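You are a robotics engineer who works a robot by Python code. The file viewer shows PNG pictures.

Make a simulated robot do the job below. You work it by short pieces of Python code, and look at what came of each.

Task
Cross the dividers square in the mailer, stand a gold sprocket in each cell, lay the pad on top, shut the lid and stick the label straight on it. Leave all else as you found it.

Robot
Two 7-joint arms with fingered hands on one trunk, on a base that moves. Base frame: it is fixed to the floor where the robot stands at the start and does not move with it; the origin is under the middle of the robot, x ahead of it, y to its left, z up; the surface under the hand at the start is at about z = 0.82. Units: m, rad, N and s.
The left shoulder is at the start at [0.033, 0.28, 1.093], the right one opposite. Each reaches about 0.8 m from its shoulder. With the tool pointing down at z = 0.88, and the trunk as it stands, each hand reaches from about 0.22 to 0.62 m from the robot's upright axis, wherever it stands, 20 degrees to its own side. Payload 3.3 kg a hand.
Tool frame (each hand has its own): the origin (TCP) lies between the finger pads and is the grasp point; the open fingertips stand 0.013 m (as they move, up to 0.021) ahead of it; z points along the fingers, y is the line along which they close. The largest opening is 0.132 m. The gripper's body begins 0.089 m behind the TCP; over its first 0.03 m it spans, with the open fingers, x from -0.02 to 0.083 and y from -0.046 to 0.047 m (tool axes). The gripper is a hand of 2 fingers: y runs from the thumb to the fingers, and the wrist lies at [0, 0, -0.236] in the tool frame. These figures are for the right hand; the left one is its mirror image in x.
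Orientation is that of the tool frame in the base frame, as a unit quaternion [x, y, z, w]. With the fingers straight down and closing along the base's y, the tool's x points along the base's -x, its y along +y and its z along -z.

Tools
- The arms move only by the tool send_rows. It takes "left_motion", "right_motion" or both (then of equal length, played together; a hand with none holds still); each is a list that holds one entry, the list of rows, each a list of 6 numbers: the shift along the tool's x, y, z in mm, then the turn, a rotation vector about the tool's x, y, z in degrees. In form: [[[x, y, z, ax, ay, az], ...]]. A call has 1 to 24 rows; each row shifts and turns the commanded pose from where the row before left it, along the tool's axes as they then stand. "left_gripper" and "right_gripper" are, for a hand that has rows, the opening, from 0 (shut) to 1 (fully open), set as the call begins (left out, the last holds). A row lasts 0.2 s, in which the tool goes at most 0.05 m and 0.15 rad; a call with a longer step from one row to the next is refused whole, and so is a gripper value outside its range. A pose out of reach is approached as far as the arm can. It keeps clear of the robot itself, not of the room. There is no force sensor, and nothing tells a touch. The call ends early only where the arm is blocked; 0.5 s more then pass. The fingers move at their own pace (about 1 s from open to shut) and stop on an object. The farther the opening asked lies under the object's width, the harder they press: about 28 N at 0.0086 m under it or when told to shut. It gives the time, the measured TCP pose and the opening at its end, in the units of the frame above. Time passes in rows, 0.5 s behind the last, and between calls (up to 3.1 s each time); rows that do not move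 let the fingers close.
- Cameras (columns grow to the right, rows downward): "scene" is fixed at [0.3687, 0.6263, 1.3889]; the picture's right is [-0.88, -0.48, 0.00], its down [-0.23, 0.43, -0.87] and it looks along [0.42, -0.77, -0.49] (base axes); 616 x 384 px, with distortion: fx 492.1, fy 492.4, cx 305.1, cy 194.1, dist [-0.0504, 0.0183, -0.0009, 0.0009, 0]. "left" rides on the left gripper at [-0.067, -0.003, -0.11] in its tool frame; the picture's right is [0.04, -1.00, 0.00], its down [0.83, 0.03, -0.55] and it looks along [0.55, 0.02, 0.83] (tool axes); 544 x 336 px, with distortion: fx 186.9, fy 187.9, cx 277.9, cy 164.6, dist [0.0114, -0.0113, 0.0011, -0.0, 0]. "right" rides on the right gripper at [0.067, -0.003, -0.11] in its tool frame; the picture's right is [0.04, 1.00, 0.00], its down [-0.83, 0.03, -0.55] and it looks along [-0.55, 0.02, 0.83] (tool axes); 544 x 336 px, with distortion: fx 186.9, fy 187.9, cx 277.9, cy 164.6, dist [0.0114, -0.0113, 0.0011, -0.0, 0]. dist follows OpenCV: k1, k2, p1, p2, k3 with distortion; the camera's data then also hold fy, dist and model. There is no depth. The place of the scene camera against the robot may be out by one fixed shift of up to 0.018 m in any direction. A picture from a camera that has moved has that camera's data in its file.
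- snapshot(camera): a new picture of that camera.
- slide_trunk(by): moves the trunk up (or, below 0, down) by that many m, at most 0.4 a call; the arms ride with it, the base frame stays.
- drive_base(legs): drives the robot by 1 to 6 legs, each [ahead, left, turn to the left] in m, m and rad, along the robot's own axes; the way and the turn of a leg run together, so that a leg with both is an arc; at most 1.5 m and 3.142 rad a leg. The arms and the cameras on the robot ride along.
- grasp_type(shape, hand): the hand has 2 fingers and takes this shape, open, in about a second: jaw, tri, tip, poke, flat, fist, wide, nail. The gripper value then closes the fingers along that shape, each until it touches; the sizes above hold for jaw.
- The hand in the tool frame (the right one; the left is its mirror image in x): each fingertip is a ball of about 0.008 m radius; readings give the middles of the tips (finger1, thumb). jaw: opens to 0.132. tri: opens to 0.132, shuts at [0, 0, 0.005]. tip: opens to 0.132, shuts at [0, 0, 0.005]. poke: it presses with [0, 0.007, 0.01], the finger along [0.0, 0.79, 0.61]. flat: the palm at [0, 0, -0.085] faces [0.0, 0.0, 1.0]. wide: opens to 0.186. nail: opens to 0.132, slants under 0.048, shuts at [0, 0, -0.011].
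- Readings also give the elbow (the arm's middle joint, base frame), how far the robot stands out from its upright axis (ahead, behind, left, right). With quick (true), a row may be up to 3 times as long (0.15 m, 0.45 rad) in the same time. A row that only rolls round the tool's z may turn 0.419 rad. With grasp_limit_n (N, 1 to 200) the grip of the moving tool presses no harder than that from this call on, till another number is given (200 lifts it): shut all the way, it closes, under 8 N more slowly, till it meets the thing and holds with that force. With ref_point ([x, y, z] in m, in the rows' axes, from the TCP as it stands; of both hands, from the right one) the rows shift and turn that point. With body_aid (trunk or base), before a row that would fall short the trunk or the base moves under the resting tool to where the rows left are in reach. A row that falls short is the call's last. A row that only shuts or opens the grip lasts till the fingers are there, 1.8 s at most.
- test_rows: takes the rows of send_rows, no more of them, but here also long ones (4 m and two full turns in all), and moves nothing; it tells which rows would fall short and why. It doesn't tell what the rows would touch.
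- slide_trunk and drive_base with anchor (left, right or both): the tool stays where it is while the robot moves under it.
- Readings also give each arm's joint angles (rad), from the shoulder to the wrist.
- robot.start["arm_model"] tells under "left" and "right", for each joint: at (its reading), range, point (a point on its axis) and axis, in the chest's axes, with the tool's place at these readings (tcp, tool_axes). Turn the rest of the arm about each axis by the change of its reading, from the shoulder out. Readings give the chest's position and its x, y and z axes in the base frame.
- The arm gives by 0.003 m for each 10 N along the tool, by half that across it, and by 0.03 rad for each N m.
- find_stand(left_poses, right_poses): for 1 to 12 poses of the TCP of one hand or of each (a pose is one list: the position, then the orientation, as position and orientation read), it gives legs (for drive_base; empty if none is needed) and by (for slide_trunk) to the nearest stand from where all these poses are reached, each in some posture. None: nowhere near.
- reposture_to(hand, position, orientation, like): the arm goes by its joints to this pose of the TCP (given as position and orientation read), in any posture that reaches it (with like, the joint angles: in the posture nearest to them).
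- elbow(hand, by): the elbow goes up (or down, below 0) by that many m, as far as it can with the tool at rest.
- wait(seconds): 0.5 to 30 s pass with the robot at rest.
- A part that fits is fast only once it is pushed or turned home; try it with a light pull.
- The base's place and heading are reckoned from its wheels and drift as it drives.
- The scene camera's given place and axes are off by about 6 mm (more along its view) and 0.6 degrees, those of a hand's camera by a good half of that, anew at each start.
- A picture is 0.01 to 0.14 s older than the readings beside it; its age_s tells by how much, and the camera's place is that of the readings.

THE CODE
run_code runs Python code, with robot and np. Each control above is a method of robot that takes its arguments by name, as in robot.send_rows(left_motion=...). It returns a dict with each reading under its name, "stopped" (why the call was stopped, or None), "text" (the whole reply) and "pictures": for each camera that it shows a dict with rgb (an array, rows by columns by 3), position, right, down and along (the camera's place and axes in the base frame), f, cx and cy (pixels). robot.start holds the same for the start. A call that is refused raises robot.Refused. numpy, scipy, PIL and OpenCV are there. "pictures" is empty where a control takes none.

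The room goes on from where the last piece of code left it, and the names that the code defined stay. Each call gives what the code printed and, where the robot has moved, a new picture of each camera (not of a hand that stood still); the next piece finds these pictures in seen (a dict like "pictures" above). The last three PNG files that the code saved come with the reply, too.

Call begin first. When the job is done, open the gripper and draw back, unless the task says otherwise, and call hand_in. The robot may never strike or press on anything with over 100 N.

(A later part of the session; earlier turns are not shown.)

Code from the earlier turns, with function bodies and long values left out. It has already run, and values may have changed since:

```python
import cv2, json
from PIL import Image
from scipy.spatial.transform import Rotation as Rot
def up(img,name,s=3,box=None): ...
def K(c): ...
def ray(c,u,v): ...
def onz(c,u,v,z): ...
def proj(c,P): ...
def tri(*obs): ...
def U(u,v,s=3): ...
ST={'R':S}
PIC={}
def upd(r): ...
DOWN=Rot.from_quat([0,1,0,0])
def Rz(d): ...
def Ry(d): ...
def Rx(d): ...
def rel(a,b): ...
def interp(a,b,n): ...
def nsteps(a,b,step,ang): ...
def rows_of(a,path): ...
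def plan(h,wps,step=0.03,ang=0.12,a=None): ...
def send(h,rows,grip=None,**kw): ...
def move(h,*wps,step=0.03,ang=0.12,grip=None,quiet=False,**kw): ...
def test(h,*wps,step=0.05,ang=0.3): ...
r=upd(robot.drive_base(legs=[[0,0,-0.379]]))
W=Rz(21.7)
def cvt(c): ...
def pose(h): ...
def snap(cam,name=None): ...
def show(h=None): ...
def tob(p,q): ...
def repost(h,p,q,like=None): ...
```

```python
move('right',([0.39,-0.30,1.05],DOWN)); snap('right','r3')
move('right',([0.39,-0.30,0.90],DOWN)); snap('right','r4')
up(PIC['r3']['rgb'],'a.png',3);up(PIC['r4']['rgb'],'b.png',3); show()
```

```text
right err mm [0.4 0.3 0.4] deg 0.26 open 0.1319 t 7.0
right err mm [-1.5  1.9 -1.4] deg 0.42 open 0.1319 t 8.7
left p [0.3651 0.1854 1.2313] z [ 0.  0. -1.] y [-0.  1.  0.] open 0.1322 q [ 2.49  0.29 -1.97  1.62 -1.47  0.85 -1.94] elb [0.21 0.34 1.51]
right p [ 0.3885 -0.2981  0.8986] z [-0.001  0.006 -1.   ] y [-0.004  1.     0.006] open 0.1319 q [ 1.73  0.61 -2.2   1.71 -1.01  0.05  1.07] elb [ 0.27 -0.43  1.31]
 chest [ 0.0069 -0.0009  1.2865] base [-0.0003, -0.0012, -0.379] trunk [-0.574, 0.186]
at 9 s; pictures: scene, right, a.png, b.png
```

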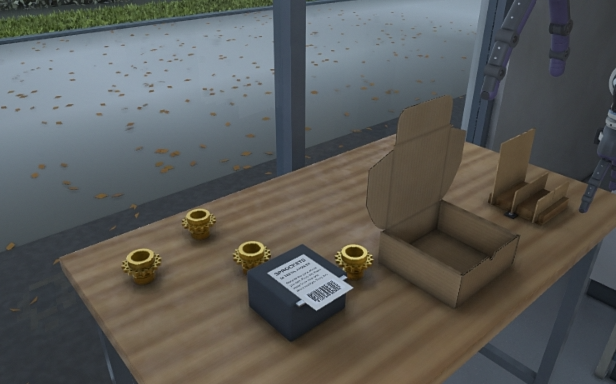

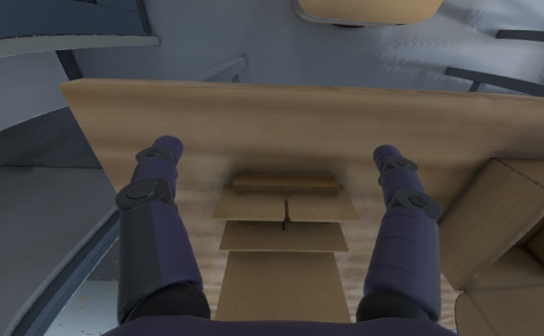

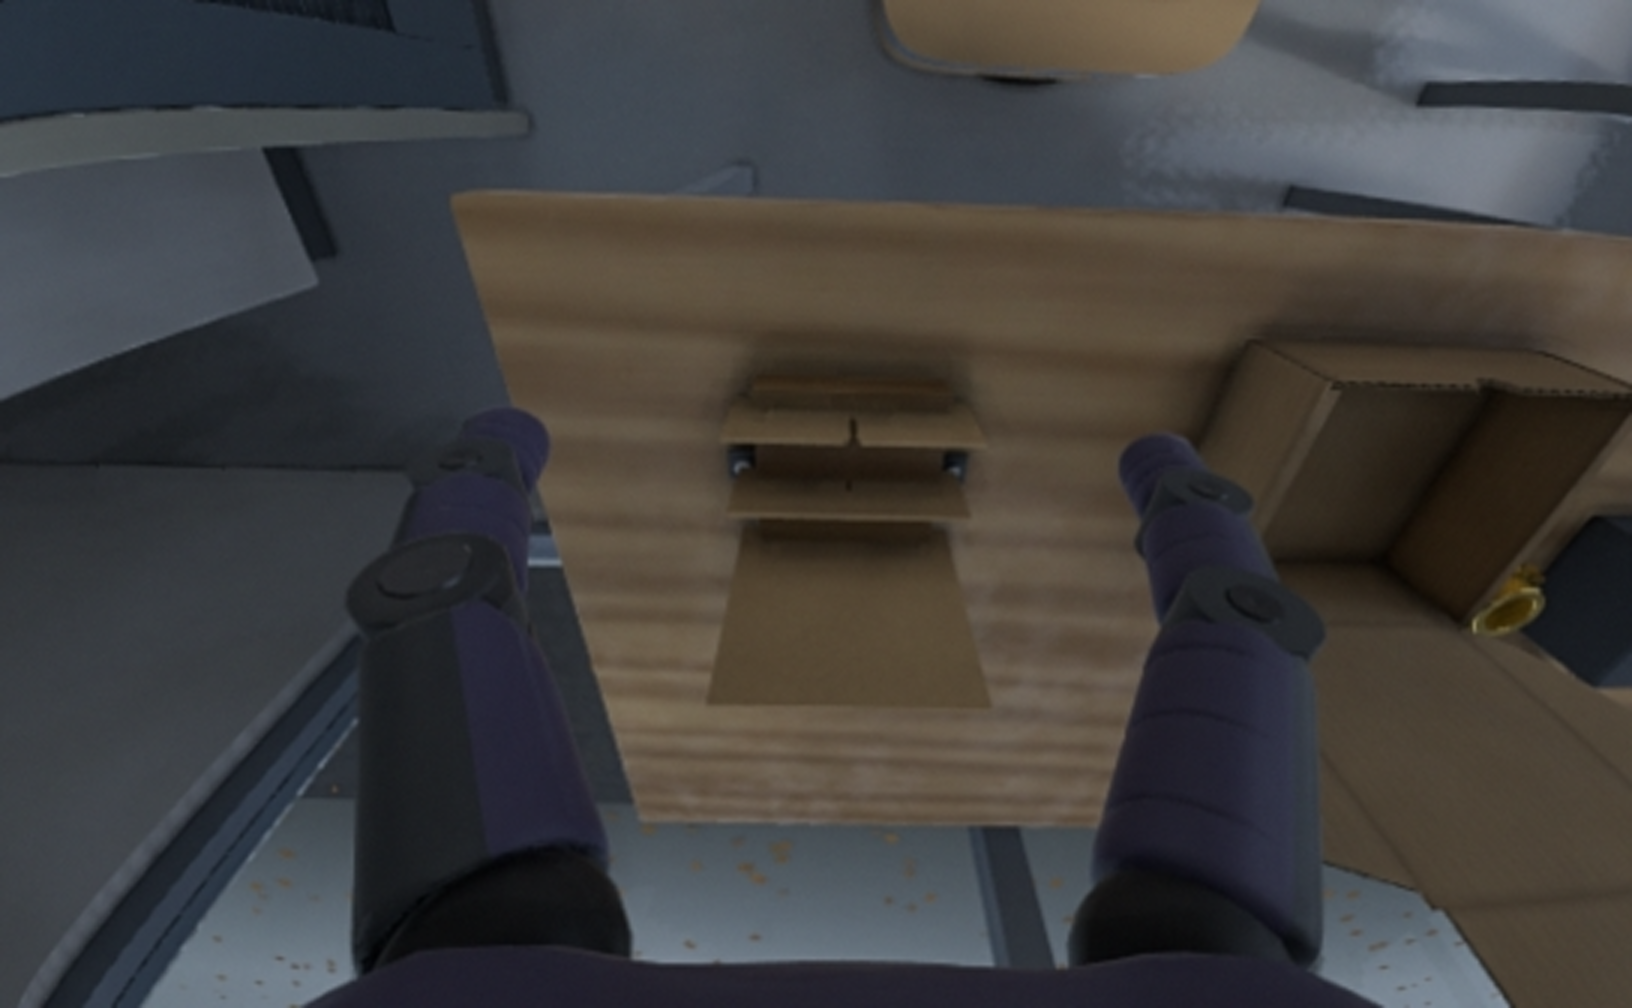

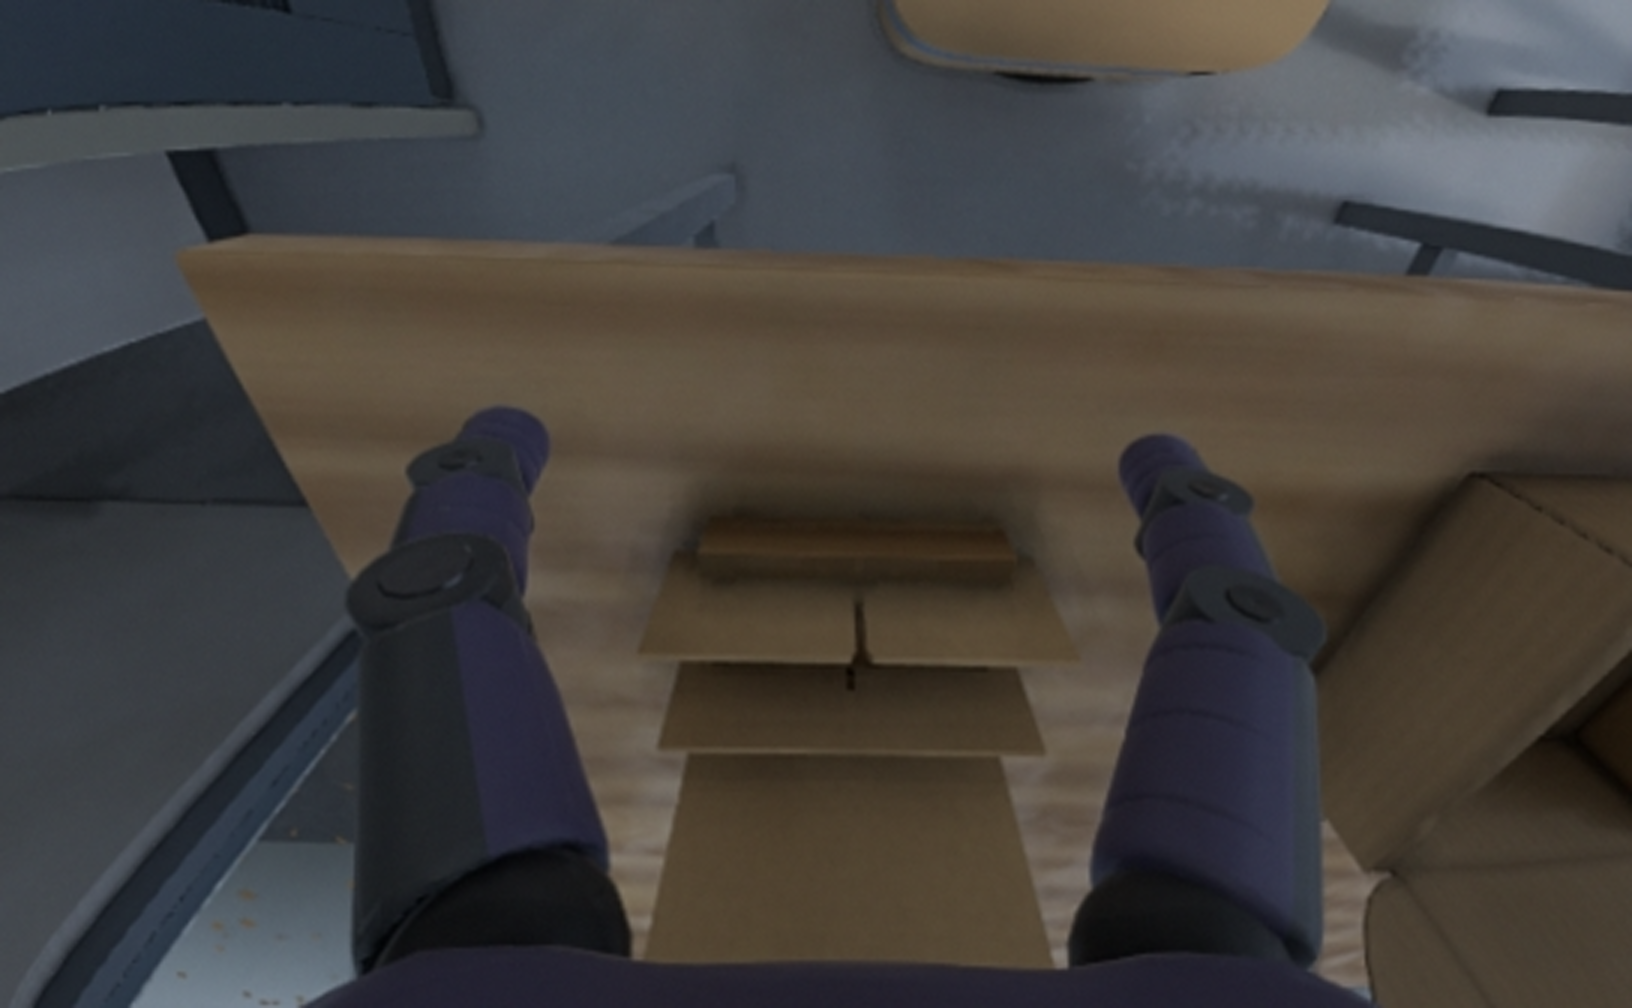

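```python
from PIL import ImageDraw
def zoom(c,name,box,s=6,pts=None,lines=None,gain=1.0,tick=10):
    img=c['rgb'] if isinstance(c,dict) else c
    x0,y0,x1,y1=box
    a=img[y0:y1,x0:x1].astype(np.float32)
    if gain=='auto':
        lo,hi=np.percentile(a,0.5),np.percentile(a,99.5); a=(a-lo)/(hi-lo)*255
    else: a=a*gain
    a=cv2.resize(np.clip(a,0,255).astype(np.uint8),None,fx=s,fy=s,interpolation=cv2.INTER_CUBIC)
    im=Image.fromarray(a);d=ImageDraw.Draw(im)
    f=lambda u,v:((u-x0+.5)*s-.5,(v-y0+.5)*s-.5)
    for u in range((x0//tick+1)*tick,x1,tick):
        X=f(u,0)[0]; d.line([(X,0),(X,6)],fill='yellow'); d.text((X-8,8),str(u),fill='yellow')
    for v in range((y0//tick+1)*tick,y1,tick):
        Y=f(0,v)[1]; d.line([(0,Y),(6,Y)],fill='yellow'); d.text((8,Y-5),str(v),fill='yellow')
    if pts is not None:
        for u,v in proj(c,pts):
            X,Y=f(u,v); d.ellipse([X-2,Y-2,X+2,Y+2],outline='red')
    if lines is not None:
        for L in lines:
            L=np.array(L,float)
            P=np.concatenate([np.linspace(L[i],L[i+1],8) for i in range(len(L)-1)])
            d.line([f(u,v) for u,v in proj(c,P)],fill=(0,255,255))
    if name: im.save(name)
    return im
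def Z(box,s): return lambda X,Y:((X+.5)/s-.5+box[0],(Y+.5)/s-.5+box[1])
r3,r4=PIC['r3'],PIC['r4']
for n,a,b in [('A tr',(722,442),(639,655)),('A tl',(987,447),(1081,660)),('A slot',(854,445),(861,660)),('A slotbot',(853,419),(858,601)),('B tr',(727,516),(657,750)),('B tl',(970,518),(1046,755)),('B slot top',(849,490),(850,689)),('table corner',(452,197),(179,256)),('rack',(751,380),(698,541)),('box fr bot',(1253,342),(1474,474))]:
    print(n,tri((r3,*U(*a)),(r4,*U(*b))))
z=Z((350,80),6); s1=PIC['s1']
print('pad tl',tri((r3,*U(991,707)),(s1,*z(908,383))))
print('pad tr',tri((r3,*U(707,704)),(s1,*z(1110,290))))
print('A tl',tri((r4,*U(1081,660)),(s1,*z(1130,718))))
print('B tl',tri((r4,*U(1046,755)),(s1,*z(996,668))))
```

```text
A tr (array([ 0.4745, -0.3596,  0.8791]), [0.0011, 0.0011])
A tl (array([ 0.4729, -0.208 ,  0.8773]), [0.0004, 0.0004])
A slot (array([ 0.4741, -0.2845,  0.8788]), [0.0003, 0.0003])
A slotbot (array([ 0.4696, -0.2848,  0.8549]), [0.0004, 0.0004])
B tr (array([ 0.523 , -0.359 ,  0.8829]), [0.0007, 0.0007])
B tl (array([ 0.517 , -0.2117,  0.8853]), [0.0004, 0.0004])
B slot top (array([ 0.5191, -0.2847,  0.856 ]), [0.0006, 0.0006])
table corner (array([ 0.3636, -0.5032,  0.823 ]), [0.0005, 0.0005])
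rack (array([ 0.4516, -0.3455,  0.8447]), [0.0, 0.0])
box fr bot (array([ 0.4244, -0.041 ,  0.8206]), [0.0004, 0.0004])
pad tl (array([ 0.5764, -0.2093,  0.9774]), [0.004, 0.004])
pad tr (array([ 0.5795, -0.3578,  0.9759]), [0.0025, 0.0025])
A tl (array([ 0.4717, -0.2113,  0.8854]), [0.0055, 0.0055])
B tl (array([ 0.523 , -0.2101,  0.8856]), [0.0036, 0.0036])
at 9 s; pictures: none, as the robot has not moved
```

```python
POSE={}
def shot(h,name):
    c=snap(h,name); POSE[name]=(h,)+pose(h); return c
move('left',([0.38,0.28,1.15],Rz(90)*DOWN),([0.42,0.36,1.10],Rz(180)*DOWN),ang=0.14)
shot('left','l3')
move('right',([0.39,-0.30,1.06],DOWN),([0.42,-0.12,1.06],DOWN)); shot('right','r5')
move('right',([0.43,0.04,1.06],DOWN)); shot('right','r6')
move('right',([0.43,0.04,0.96],DOWN)); shot('right','r7')
show()
up(PIC['r6']['rgb'],'a.png',3);up(PIC['r7']['rgb'],'b.png',3);up(PIC['l3']['rgb'],'c.png',3)
```

```text
left err mm [-0.3  1.5 -1.8] deg 0.26 open 0.1322 t 14.2
right err mm [0.2 0.5 0. ] deg 0.33 open 0.1319 t 18.0
right err mm [ -2.9 -59.7   3. ] deg 0.39 open 0.1319 t 19.8
right err mm [ -3.3 -58.5  98. ] deg 0.44 open 0.1319 t 20.3
left p [0.4204 0.3634 1.1   ] z [-0.002 -0.002 -1.   ] y [-0.002 -1.     0.002] open 0.1322 q [ 2.25  0.67 -2.25  1.59 -1.34  0.5   0.8 ] elb [0.22 0.44 1.43]
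right p [ 0.4267 -0.0185  1.058 ] z [ 0.007 -0.003 -1.   ] y [-0.002  1.    -0.003] open 0.1319 q [ 2.   -0.27 -2.05  1.06 -1.24  0.63  1.34] elb [ 0.28 -0.18  1.39]
 chest [0.007  0.0032 1.289 ] base [-0.0003, -0.0012, -0.379] trunk [-0.57, 0.191]
at 20 s; pictures: scene, right, left, a.png, b.png, c.png
```

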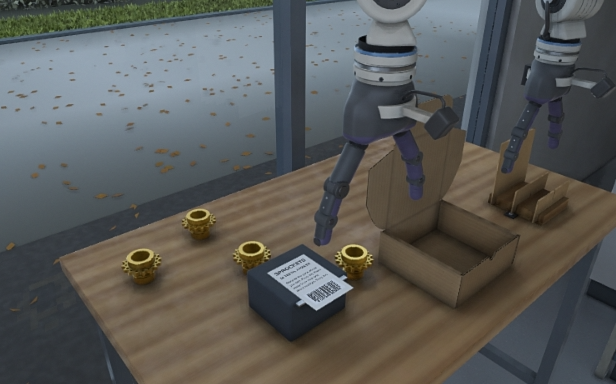

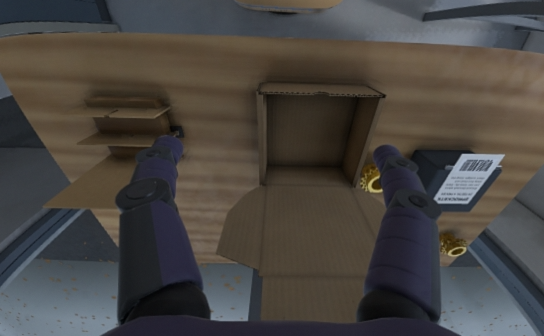

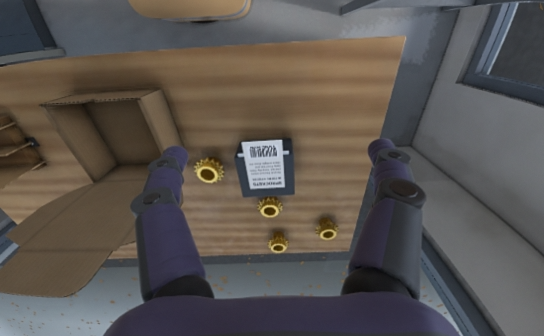

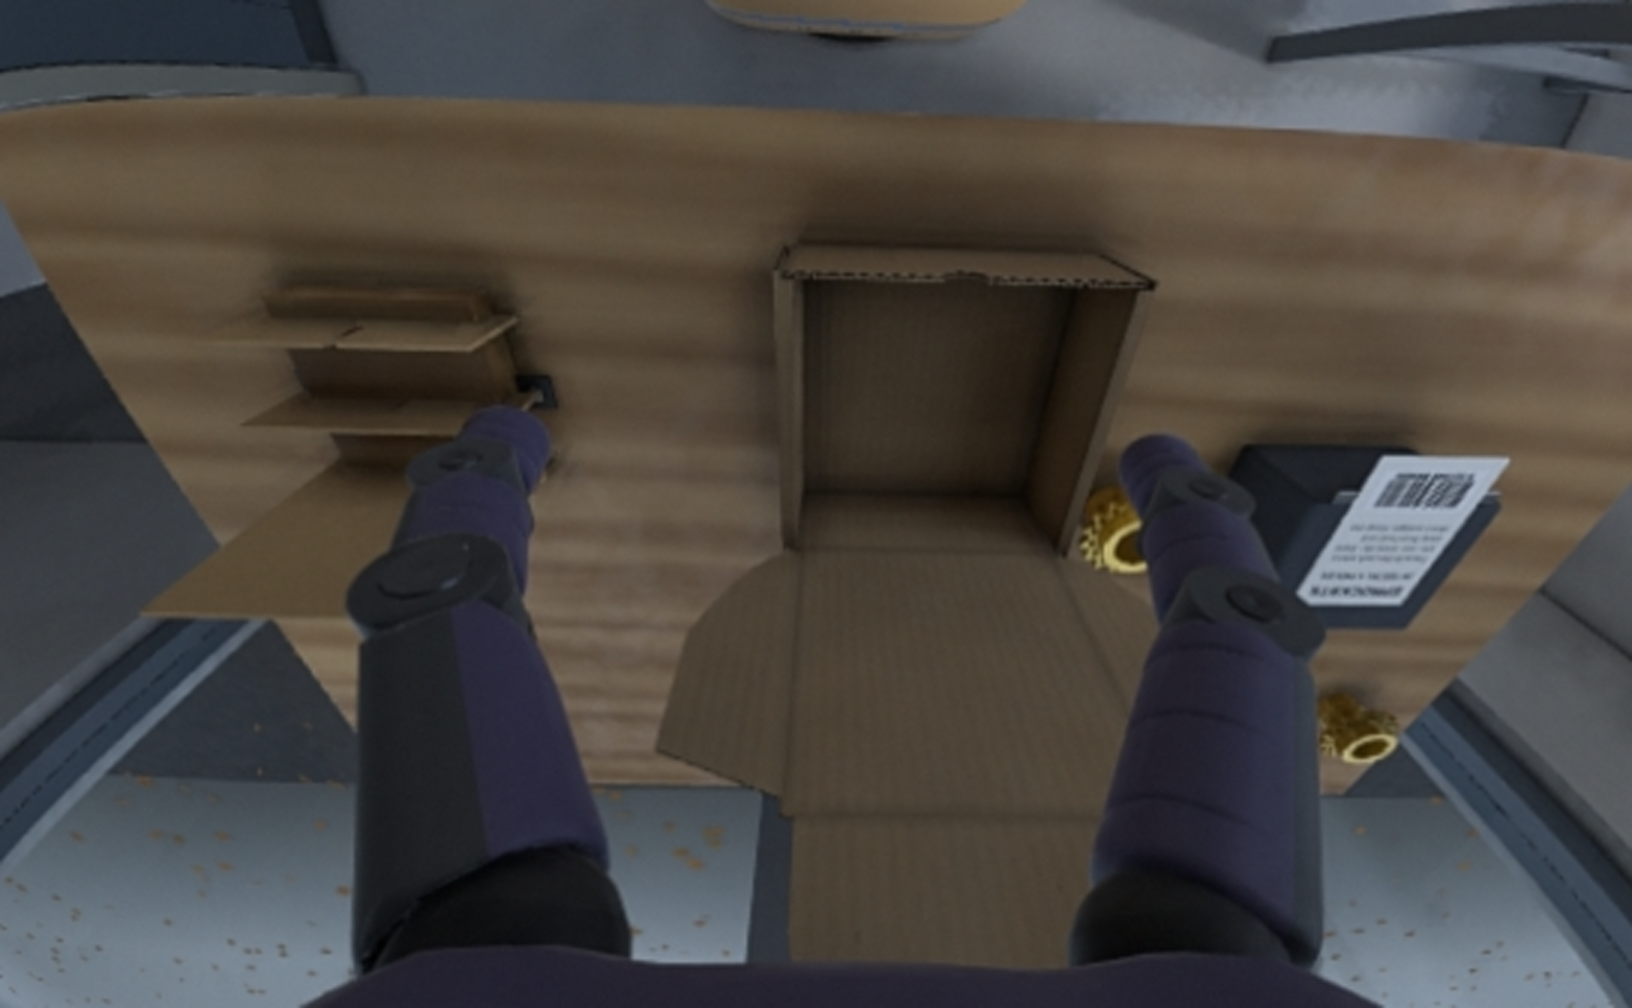

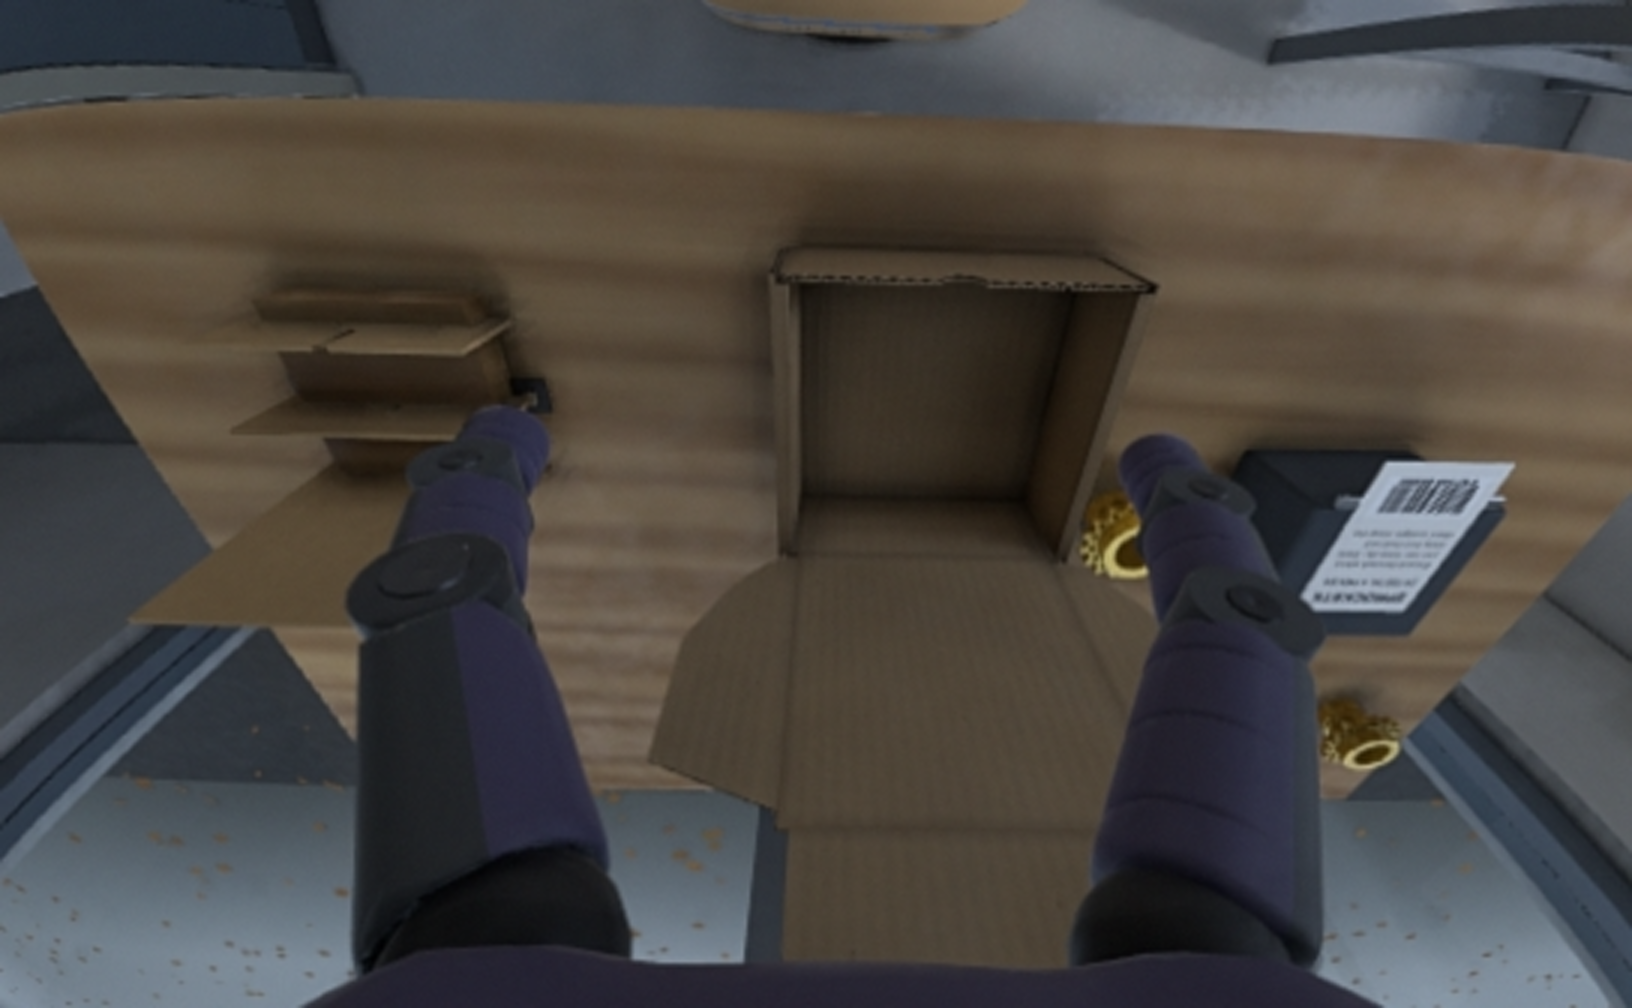

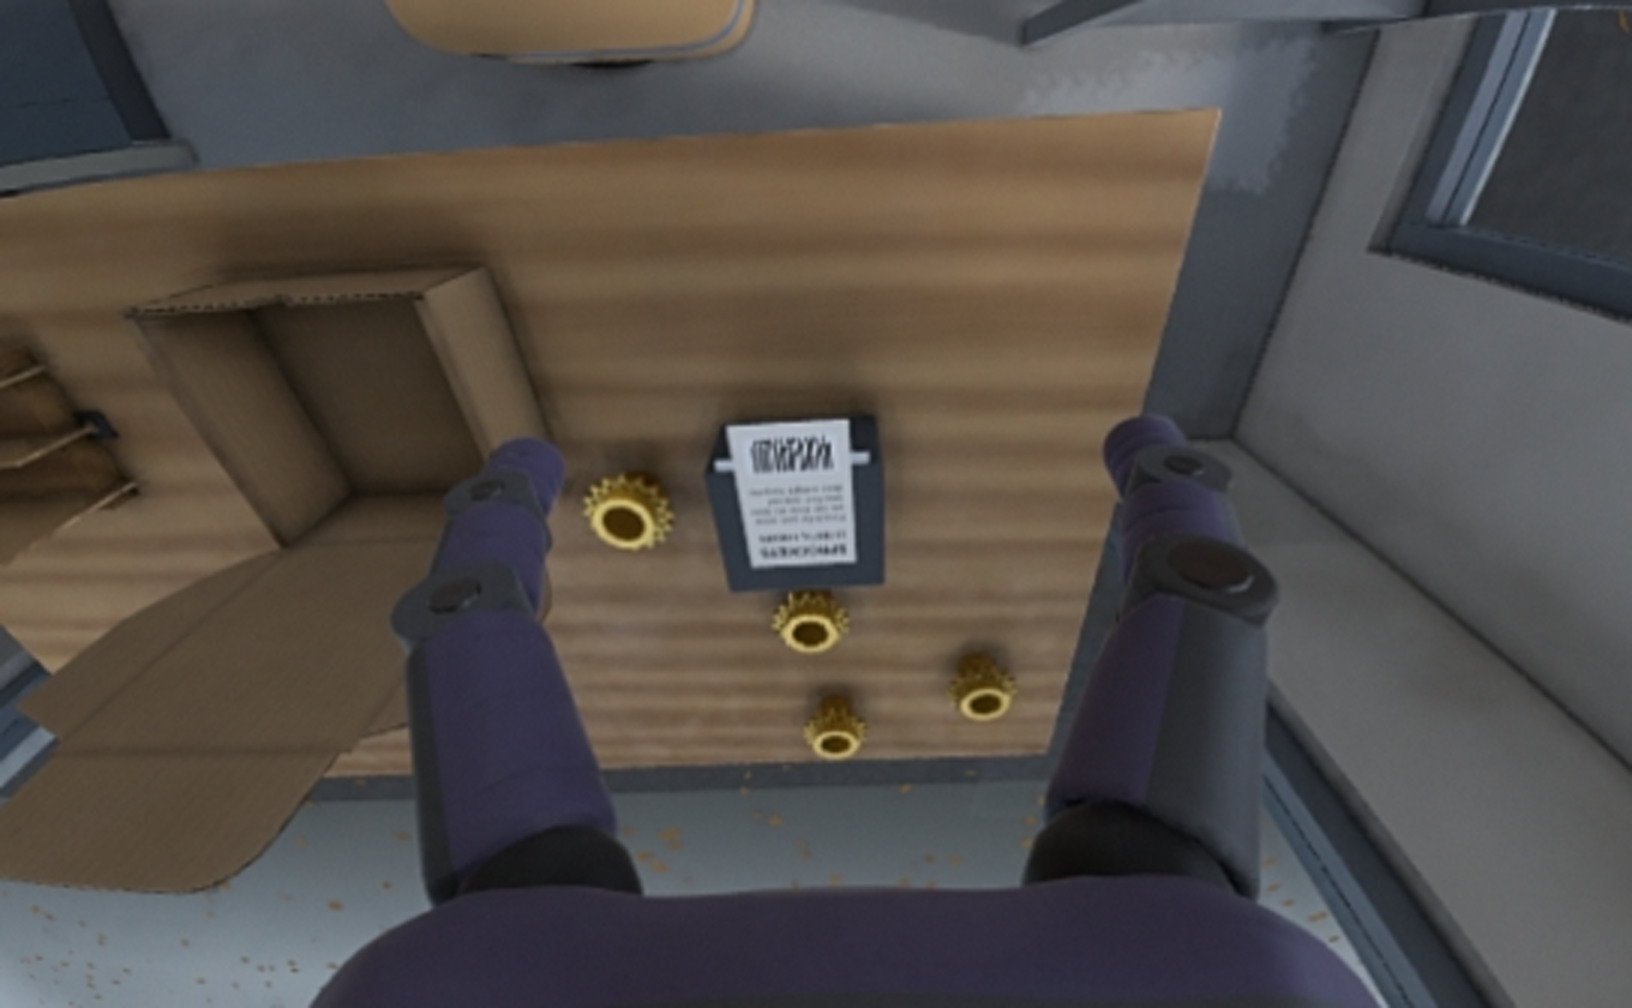

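```python
print(ST['R']['text'])
print(ST['R'].keys())
test('right',([0.43,0.04,1.06],DOWN))
test('right',([0.43,-0.02,0.96],DOWN),([0.43,0.04,0.96],DOWN))
test('right',([0.51,-0.02,0.96],DOWN),([0.51,0.04,0.96],DOWN),([0.51,0.08,0.87],DOWN));
```

```text
time_s: 20.3
left_position: [0.525, 0.1822, 1.1]
left_orientation: [0.982, -0.189, -0.001, 0.001]
left_opening: 0.1322
left_shape: jaw
left_fingertips: [[-0.0003, 0.0745, 0.0044], [-0.0002, -0.0748, 0.0046]]
left_joint angles: [2.25, 0.674, -2.248, 1.592, -1.34, 0.503, 0.801]
left_elbow: [0.3716, 0.3289, 1.4251]
right_position: [0.3896, -0.175, 1.058]
right_orientation: [0.187, 0.982, -0.002, 0.003]
right_opening: 0.1319
right_shape: jaw
right_fingertips: [[0.0006, 0.0744, 0.0047], [0.0001, -0.0735, 0.005]]
right_joint angles: [1.998, -0.269, -2.051, 1.061, -1.237, 0.628, 1.339]
right_elbow: [0.1925, -0.2696, 1.3872]
right hand out of reach, approached as far as the arm can: row 1 (row 1: the arm would meet the robot's body; short by 0.025 m and 0.0 rad)
right joints allow a turn about the tool's z of: [1.745, 0.0]
trunk travel left (down, up): [-0.57, 0.191]
robot x, y, heading: [-0.0003, -0.0012, -0.379]
stands out: [0.471, 0.296, 0.524, 0.342]
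chest position: [0.0077, 0.0004, 1.289]
chest axes: [[0.928, -0.3723, -0.0119], [0.3723, 0.9281, -0.0019], [0.0118, -0.0026, 0.9999]]
dict_keys(['stopped', 'text', 'time_s', 'left_position', 'left_orientation', 'left_opening', 'left_shape', 'left_fingertips', 'left_joint angles', 'left_elbow', 'right_position', 'right_orientation', 'right_opening', 'right_shape', 'right_fingertips', 'right_joint angles', 'right_elbow', 'right hand out of reach, approached as far as the arm can', "right joints allow a turn about the tool's z of", 'trunk travel left (down, up)', 'robot x, y, heading', 'stands out', 'chest position', 'chest axes', 'pictures'])
right hand would fall short: row 1, 2 (row 1: the arm would meet the robot's body; short by 0.029 m and 0.0 rad; no clear posture reaches the last pose from here; it does with the base 0.071 m ahead and 0.071 to the left; it does with the tool turned by [0.244, -0.105, 0.0] rad about the base axes; with body_aid the robot looks for a place from which the rows are in reach)
right fingertips at the last pose, as now bent (base frame): [[0.44, -0.052, 1.056], [0.385, -0.189, 1.055]]
right hand would fall short: row 3, 4 (row 3: the arm would meet the robot's body; short by 0.025 m and 0.0 rad; no clear posture reaches the last pose from here; it does with the base 0.071 m ahead and 0.071 to the left; it does with the tool turned by [0.244, -0.105, 0.0] rad about the base axes; with body_aid the robot looks for a place from which the rows are in reach)
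right fingertips at the last pose, as now bent (base frame): [[0.44, -0.052, 0.956], [0.385, -0.189, 0.955]]
right hand would fall short: row 1, 2, 3, 4, 5, 6, 7 (row 1: the arm would meet the robot's body; short by 0.042 m and 0.0 rad; no clear posture reaches the last pose from here; it does with the base 0.141 m ahead and 0.141 to the left; with body_aid the robot looks for a place from which the rows are in reach)
right fingertips at the last pose, as now bent (base frame): [[0.529, -0.044, 0.866], [0.474, -0.181, 0.865]]
at 20 s; pictures: scene
```

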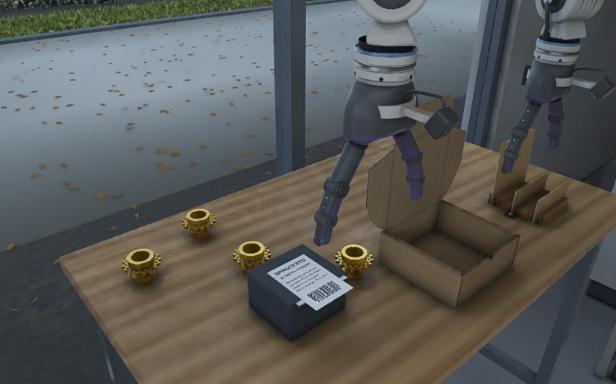

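```python
class Short(Exception): pass
def send(h,rows,grip=None,soft=False,**kw):
    for i in range(0,len(rows),24):
        a={h+'_motion':[rows[i:i+24]]}
        if grip is not None and i==0: a[h+'_gripper']=float(grip)
        r=upd(robot.send_rows(**a,**kw))
        bad=[(k,r[k]) for k in r if 'out of reach' in k]
        if bad or r.get('stopped'):
            print('!!',bad,r.get('stopped'))
            if soft: return r
            show(h); raise Short()
    return r
move('right',([0.42,-0.15,1.08],DOWN),([0.40,-0.30,1.08],Rz(45)*DOWN),ang=0.14); shot('right','r8')
move('right',([0.28,-0.42,1.05],Rz(90)*DOWN),ang=0.14); shot('right','r9')
move('right',([0.40,-0.42,1.05],Rz(90)*DOWN),([0.48,-0.36,1.02],Rz(90)*DOWN),ang=0.14); shot('right','r10')
show('right')
up(PIC['r9']['rgb'],'a.png',3);up(PIC['r10']['rgb'],'b.png',3)
```

```text
right err mm [-4.4 -2.6 -1.3] deg 0.67 open 0.1319 t 23.0
right err mm [-1.2  3.9  0.2] deg 0.33 open 0.1319 t 25.4
right err mm [ 4.  -0.3 -1.5] deg 0.17 open 0.1319 t 27.9
right p [ 0.484  -0.3603  1.0185] z [ 0.003  0.001 -1.   ] y [-1.     0.001 -0.003] open 0.1319 q [ 1.94  0.5  -2.26  1.18 -1.2   0.48 -0.91] elb [ 0.27 -0.4   1.37]
 chest [ 0.0073 -0.0004  1.2934] base [-0.0004, -0.0012, -0.379] trunk [-0.575, 0.186]
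at 28 s; pictures: scene, right, a.png, b.png
```

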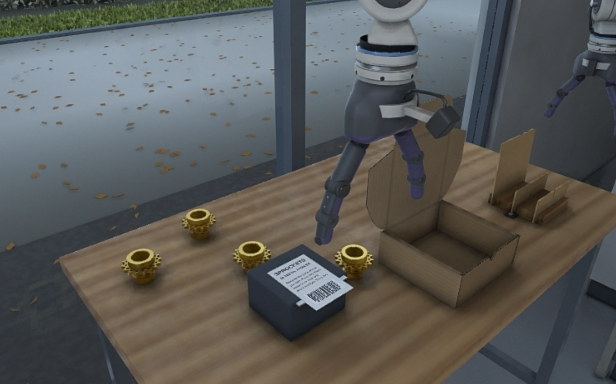

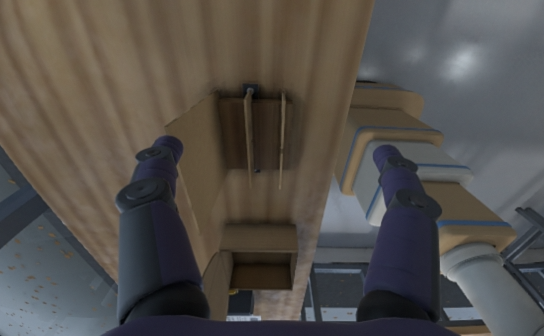

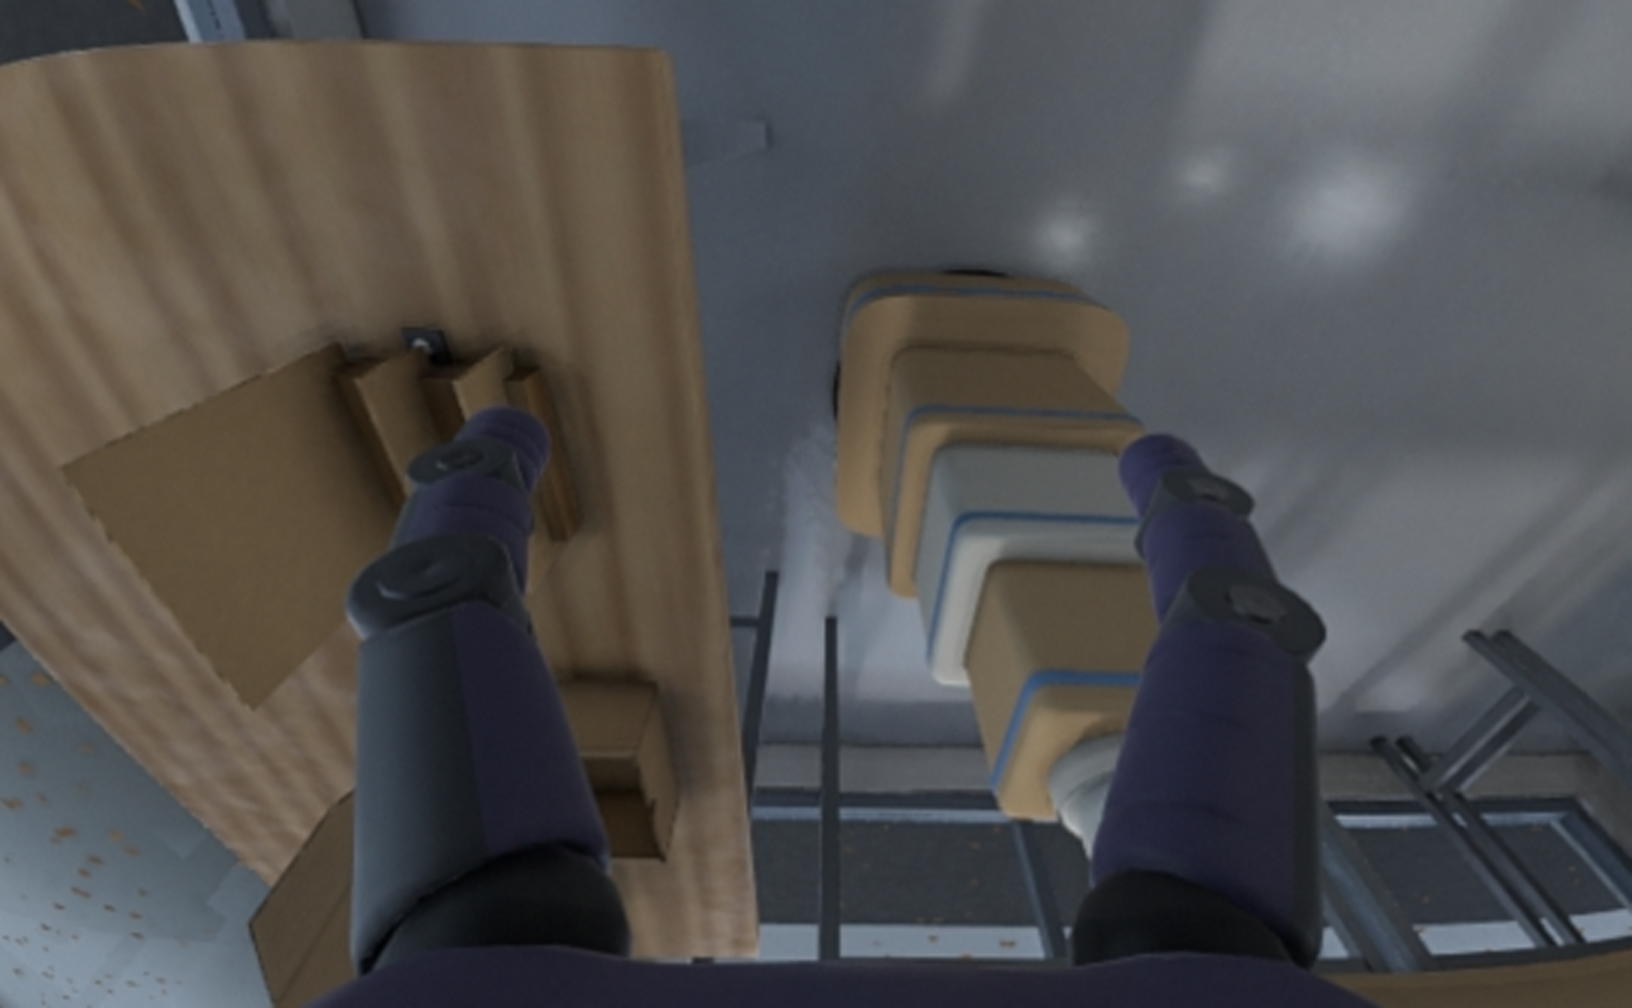

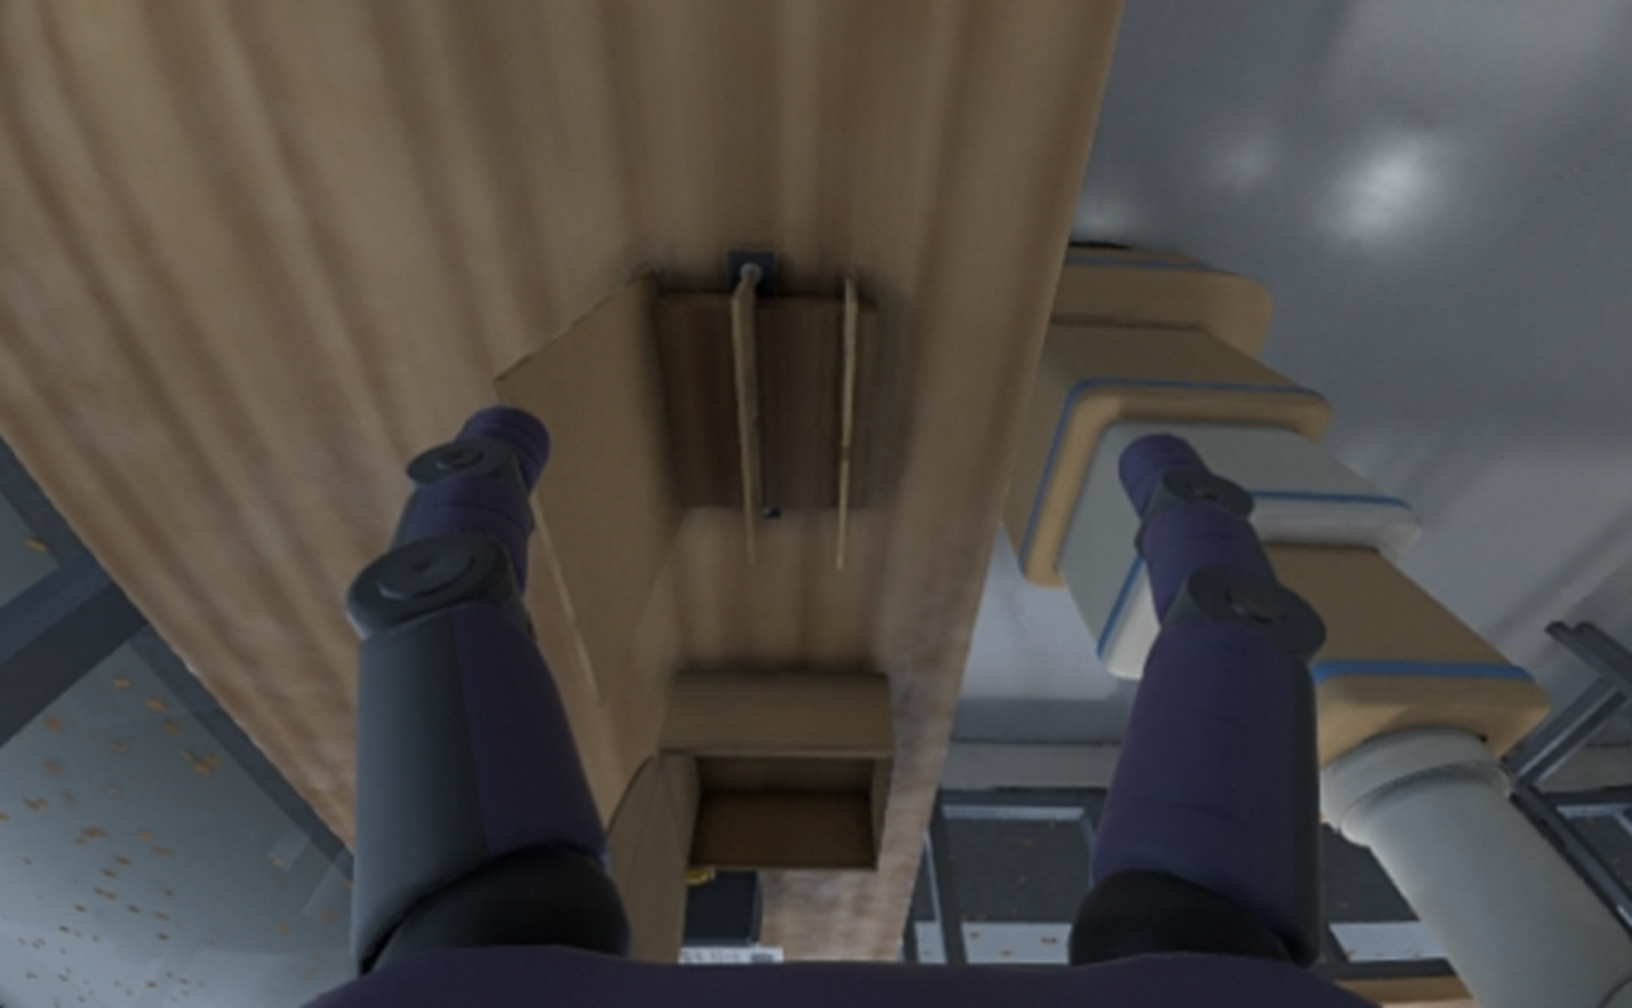

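```python
r9,r10=PIC['r9'],PIC['r10']
print(tri((r9,*U(1035,680)),(r10,*U(1320,672))), tri((r9,*U(1005,812)),(r10,*U(1325,775))))
print(tri((r9,*U(912,413)),(r10,*U(1075,388))), tri((r9,*U(938,680)),(r10,*U(1110,672))))
for i in range(2):
    upd(robot.wait(seconds=0.5)); show('right')
send('right',[[0]*6]); show('right')
p0=pose('right')
send('right',[[0,0,-10,0,0,0]]*2); print(rel(p0,pose('right')))
upd(robot.wait(seconds=0.5));print(rel(p0,pose('right')))
send('right',[[0,25,0,0,0,0]]*2); print(rel(p0,pose('right')))
upd(robot.wait(seconds=0.5));print(rel(p0,pose('right')))
send('right',[[0,-25,10,0,0,0]]*2); print(rel(p0,pose('right')))
upd(robot.wait(seconds=0.5));print(rel(p0,pose('right')))
upd(robot.wait(seconds=1));print(rel(p0,pose('right')))
```

```text
(array([ 0.0877, -0.081 ,  0.8339]), [0.0006, 0.0006]) (array([ 0.139 , -0.0687,  0.9275]), [0.0128, 0.0128])
(array([ 0.1587, -0.1478,  0.4337]), [0.0013, 0.0013]) (array([0.1169, 0.135 , 0.6615]), [0.0003, 0.0003])
right p [ 0.4833 -0.3587  1.0183] z [ 0.002  0.003 -1.   ] y [-1.    -0.002 -0.002] open 0.1319 q [ 1.94  0.5  -2.26  1.18 -1.2   0.48 -0.91] elb [ 0.28 -0.4   1.37]
 chest [ 0.0077 -0.0002  1.2934] base [-0.0003, -0.0012, -0.379] trunk [-0.575, 0.186]
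right p [ 0.4833 -0.3588  1.0184] z [ 0.003  0.001 -1.   ] y [-1.    -0.    -0.003] open 0.1319 q [ 1.94  0.5  -2.26  1.18 -1.2   0.48 -0.91] elb [ 0.28 -0.4   1.37]
 chest [ 0.0077 -0.0002  1.2934] base [-0.0003, -0.0012, -0.379] trunk [-0.575, 0.186]
right p [ 0.4833 -0.3587  1.0184] z [-0.001  0.003 -1.   ] y [-1.    -0.002  0.001] open 0.1319 q [ 1.94  0.5  -2.26  1.18 -1.2   0.48 -0.91] elb [ 0.28 -0.4   1.37]
 chest [ 0.0077 -0.0002  1.2934] base [-0.0003, -0.0012, -0.379] trunk [-0.575, 0.186]
[np.float64(2.5421406816533407), np.float64(0.5952719361856105), np.float64(-20.0068281363307), np.float64(0.0), np.float64(0.0), np.float64(0.0)]
[np.float64(2.57923532794876), np.float64(0.6881948438398645), np.float64(-19.906881548348416), np.float64(0.0), np.float64(0.0), np.float64(0.0)]
[np.float64(1.6411356555224708), np.float64(51.82562926658501), np.float64(-19.67716506213904), np.float64(0.1253582377626975), np.float64(0.2235593435786315), np.float64(0.15904683182323578)]
[np.float64(2.6265717786501397), np.float64(51.86591683128706), np.float64(-19.179879872971533), np.float64(0.09499260496042372), np.float64(0.06439788177051646), np.float64(0.15904672579621829)]
[np.float64(2.4729257082843565), np.float64(2.9992618339126635), np.float64(-1.8052885899327593), np.float64(-0.15920339011458168), np.float64(0.03037357694770636), np.float64(0.00022923454298883522)]
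[np.float64(2.990149883723748), np.float64(3.2242694606286233), np.float64(-2.5066092870895424), np.float64(0.03037363770861248), np.float64(0.1592037085934443), np.float64(-6.36111148377592e-15)]
[np.float64(3.156203245730293), np.float64(3.3735105398714587), np.float64(-2.7069923732839145), np.float64(0.15920339011458173), np.float64(-0.030373576947706375), np.float64(-0.00022923454301427982)]
at 35 s; pictures: scene
```

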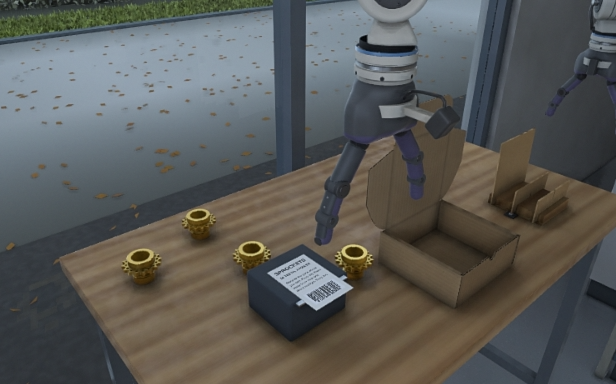

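```python
def pr(tag=''): print(tag,np.array(rel(p0,pose('right'))).round(1),'chest',W.apply(ST['R']['chest position']),ST['R']['time_s'])
for k in range(2):
    send('right',[[0,0,-10,0,0,0]]*2); pr()
    send('right',[[0,25,0,0,0,0]]*2); pr()
    send('right',[[0,-25,10,0,0,0]]*2); pr()
for k in range(4):
    send('right',[[-1,0,0,0,0,0]]); pr('x-1')
for k in range(4):
    send('right',[[0,-1,0,0,0,0]]); pr('y-1')
for k in range(3):
    send('right',[[0,0,1,0,0,0]]); pr('z+1')
for k in range(2):
    send('right',[[0,0,0,0,0,0]]*5); pr('0')
```

```text
[  1.8   0.7 -21.5   0.2  -0.    0.2] chest [0.0076 0.0002 1.2918] 35.5
 [  3.7  51.7 -22.8   0.3   0.1  -0. ] chest [ 0.0073 -0.001   1.2917] 36.3
 [-1.7  0.3 -2.7  0.1  0.1  0.2] chest [0.0072 0.0007 1.2924] 37.6
 [  0.7   3.  -20.7   0.1   0.2  -0. ] chest [0.0069 0.0007 1.2924] 38.5
 [ -0.   52.  -20.3   0.2   0.1   0.2] chest [0.0062 0.0003 1.2947] 39.8
 [-0.6  2.2 -0.6 -0.2  0.   0. ] chest [0.0064 0.0008 1.294 ] 40.6
x-1 [-1.2  1.4 -1.2  0.   0.   0. ] chest [0.006  0.0006 1.294 ] 41.0
x-1 [-0.9  1.  -0.4  0.   0.2 -0. ] chest [0.0059 0.0005 1.294 ] 41.5
x-1 [-2.4  1.  -1.7  0.   0.2 -0. ] chest [0.0059 0.0005 1.294 ] 41.9
x-1 [-2.3  1.  -1.7  0.   0.2 -0. ] chest [0.0059 0.0005 1.294 ] 42.2
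y-1 [-2.1  0.3 -1.4  0.1  0.2 -0. ] chest [0.0059 0.0005 1.294 ] 42.8
y-1 [-1.9 -1.3 -1.7  0.   0.2 -0. ] chest [0.006  0.0007 1.294 ] 43.2
y-1 [-1.8 -1.6 -1.3  0.1  0.2 -0. ] chest [0.0059 0.0005 1.294 ] 43.7
y-1 [-2.9 -2.8 -2.4  0.1  0.2 -0. ] chest [0.0059 0.0005 1.294 ] 44.2
z+1 [-0.7 -2.8  0.7  0.1  0.1 -0. ] chest [0.0059 0.0005 1.294 ] 44.7
z+1 [-0.4 -2.2  1.2  0.2 -0.   0.2] chest [0.0059 0.0005 1.294 ] 45.4
z+1 [-0.8 -2.4  3.6 -0.1  0.1  0. ] chest [0.0059 0.0005 1.294 ] 45.9
0 [-0.7 -2.4  3.5  0.3  0.   0.2] chest [0.0059 0.0005 1.294 ] 47.0
0 [-0.8 -2.5  3.5  0.   0.   0. ] chest [0.0059 0.0005 1.294 ] 48.1
at 48 s; pictures: scene, right
```

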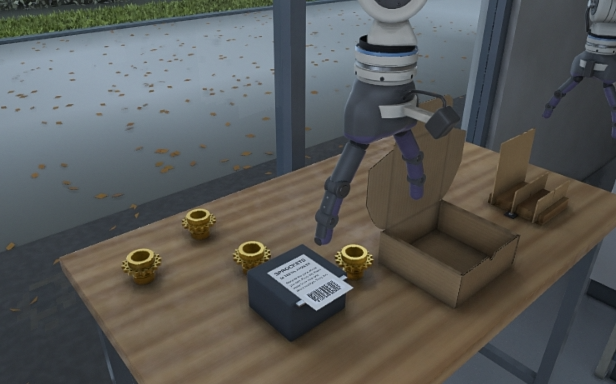

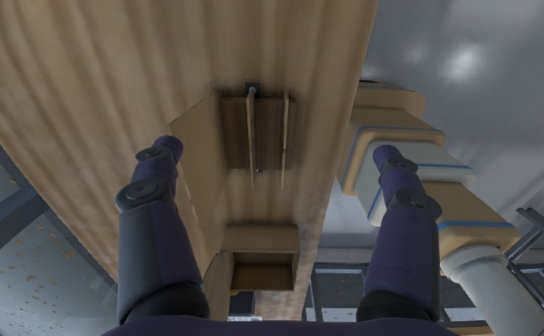

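```python
CMD={}
def sync(h=None):
    for hh in ([h] if h else ['left','right']): CMD[hh]=pose(hh)
def blend(h,k=0.3):
    p,q=pose(h);P,Q=CMD[h]
    if np.linalg.norm(p-P)<0.006 and (Q.inv()*q).magnitude()<0.02:
        CMD[h]=(P+k*(p-P),Q*Rot.from_rotvec(k*(Q.inv()*q).as_rotvec()))
def plan(h,wps,step=0.03,ang=0.12,a=None):
    a=a or CMD[h]; path=[]; c=a
    for w in wps:
        w=(np.array(w[0],float) if w[0] is not None else c[0],w[1] if w[1] is not None else c[1])
        path+=interp(c,w,nsteps(c,w,step,ang)); c=w
    return a,path
def move(h,*wps,step=0.03,ang=0.13,grip=None,quiet=False,free=True,hold=0,**kw):
    a,path=plan(h,wps,step,ang)
    path=path+[path[-1]]*hold
    try: r=send(h,rows_of(a,path),grip,**kw)
    except Short:
        sync(h); raise
    CMD[h]=path[-1]
    p,q=pose(h)
    if not quiet: print(h,'at',p,'err mm',((p-path[-1][0])*1000).round(1),'deg',np.degrees((q*path[-1][1].inv()).as_rotvec()).round(1),'open',r[h+'_opening'],'t',r['time_s'])
    if free: blend(h)
    return r
def by(h,d,**kw): return move(h,(CMD[h][0]+np.array(d,float),None),**kw)
def grip(h,g,limit=None,n=1):
    kw={} if limit is None else {'grasp_limit_n':limit}
    r=send(h,[[0]*6]*n,g,**kw); print(h,'open',r[h+'_opening'],'tips',r[h+'_fingertips']); return r
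def test(h,*wps,step=0.05,ang=0.3):
    a,path=plan(h,wps,step,ang)
    while len(path)>24:
        step*=1.3;ang*=1.3;a,path=plan(h,wps,step,ang)
    r=robot.test_rows(**{h+'_motion':[rows_of(a,path)]}); print(r['text'].split('\n')[0]); return 'every row is in reach' in r['text']
def repost(h,p,q,like=None):
    a,b=tob(p,q); kw={} if like is None else {'like':[float(x) for x in like]}
    r=upd(robot.reposture_to(hand=h,position=a,orientation=b,**kw)); sync(h); show(h); return r
def drive(*legs,**kw):
    r=upd(robot.drive_base(legs=[list(map(float,l)) for l in legs],**kw)); sync(); show(); return r
def trunk(d,**kw):
    r=upd(robot.slide_trunk(by=d,**kw)); sync(); show(); return r
sync()
move('right',([0.34,-0.36,1.08],Rz(90)*DOWN))
move('left',([0.36,0.34,1.10],Rz(180)*DOWN))
drive([0.15,0.045,0])
```

```text
right at [ 0.3404 -0.3611  1.082 ] err mm [ 0.4 -1.1  2. ] deg [ 0.  -0.  -0.1] open 0.1319 t 49.9
left at [0.3584 0.338  1.0984] err mm [-1.6 -2.  -1.6] deg [-0.   0.2 -0.2] open 0.1322 t 51.7
left p [0.5068 0.3842 1.0984] z [-0.004  0.001 -1.   ] y [-0.004 -1.    -0.001] open 0.1322 q [ 2.34  0.78 -2.23  1.97 -1.3   0.44  1.08] elb [0.34 0.51 1.44]
right p [ 0.4885 -0.3158  1.0818] z [-0.002  0.001 -1.   ] y [-1.     0.001  0.002] open 0.1319 q [ 2.33  0.89 -2.23  2.05 -1.33  0.38 -0.52] elb [ 0.33 -0.45  1.42]
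 chest [0.1541 0.0455 1.294 ] base [0.1554, -0.0126, -0.383] trunk [-0.575, 0.186]
at 54 s; pictures: scene, right, left
```

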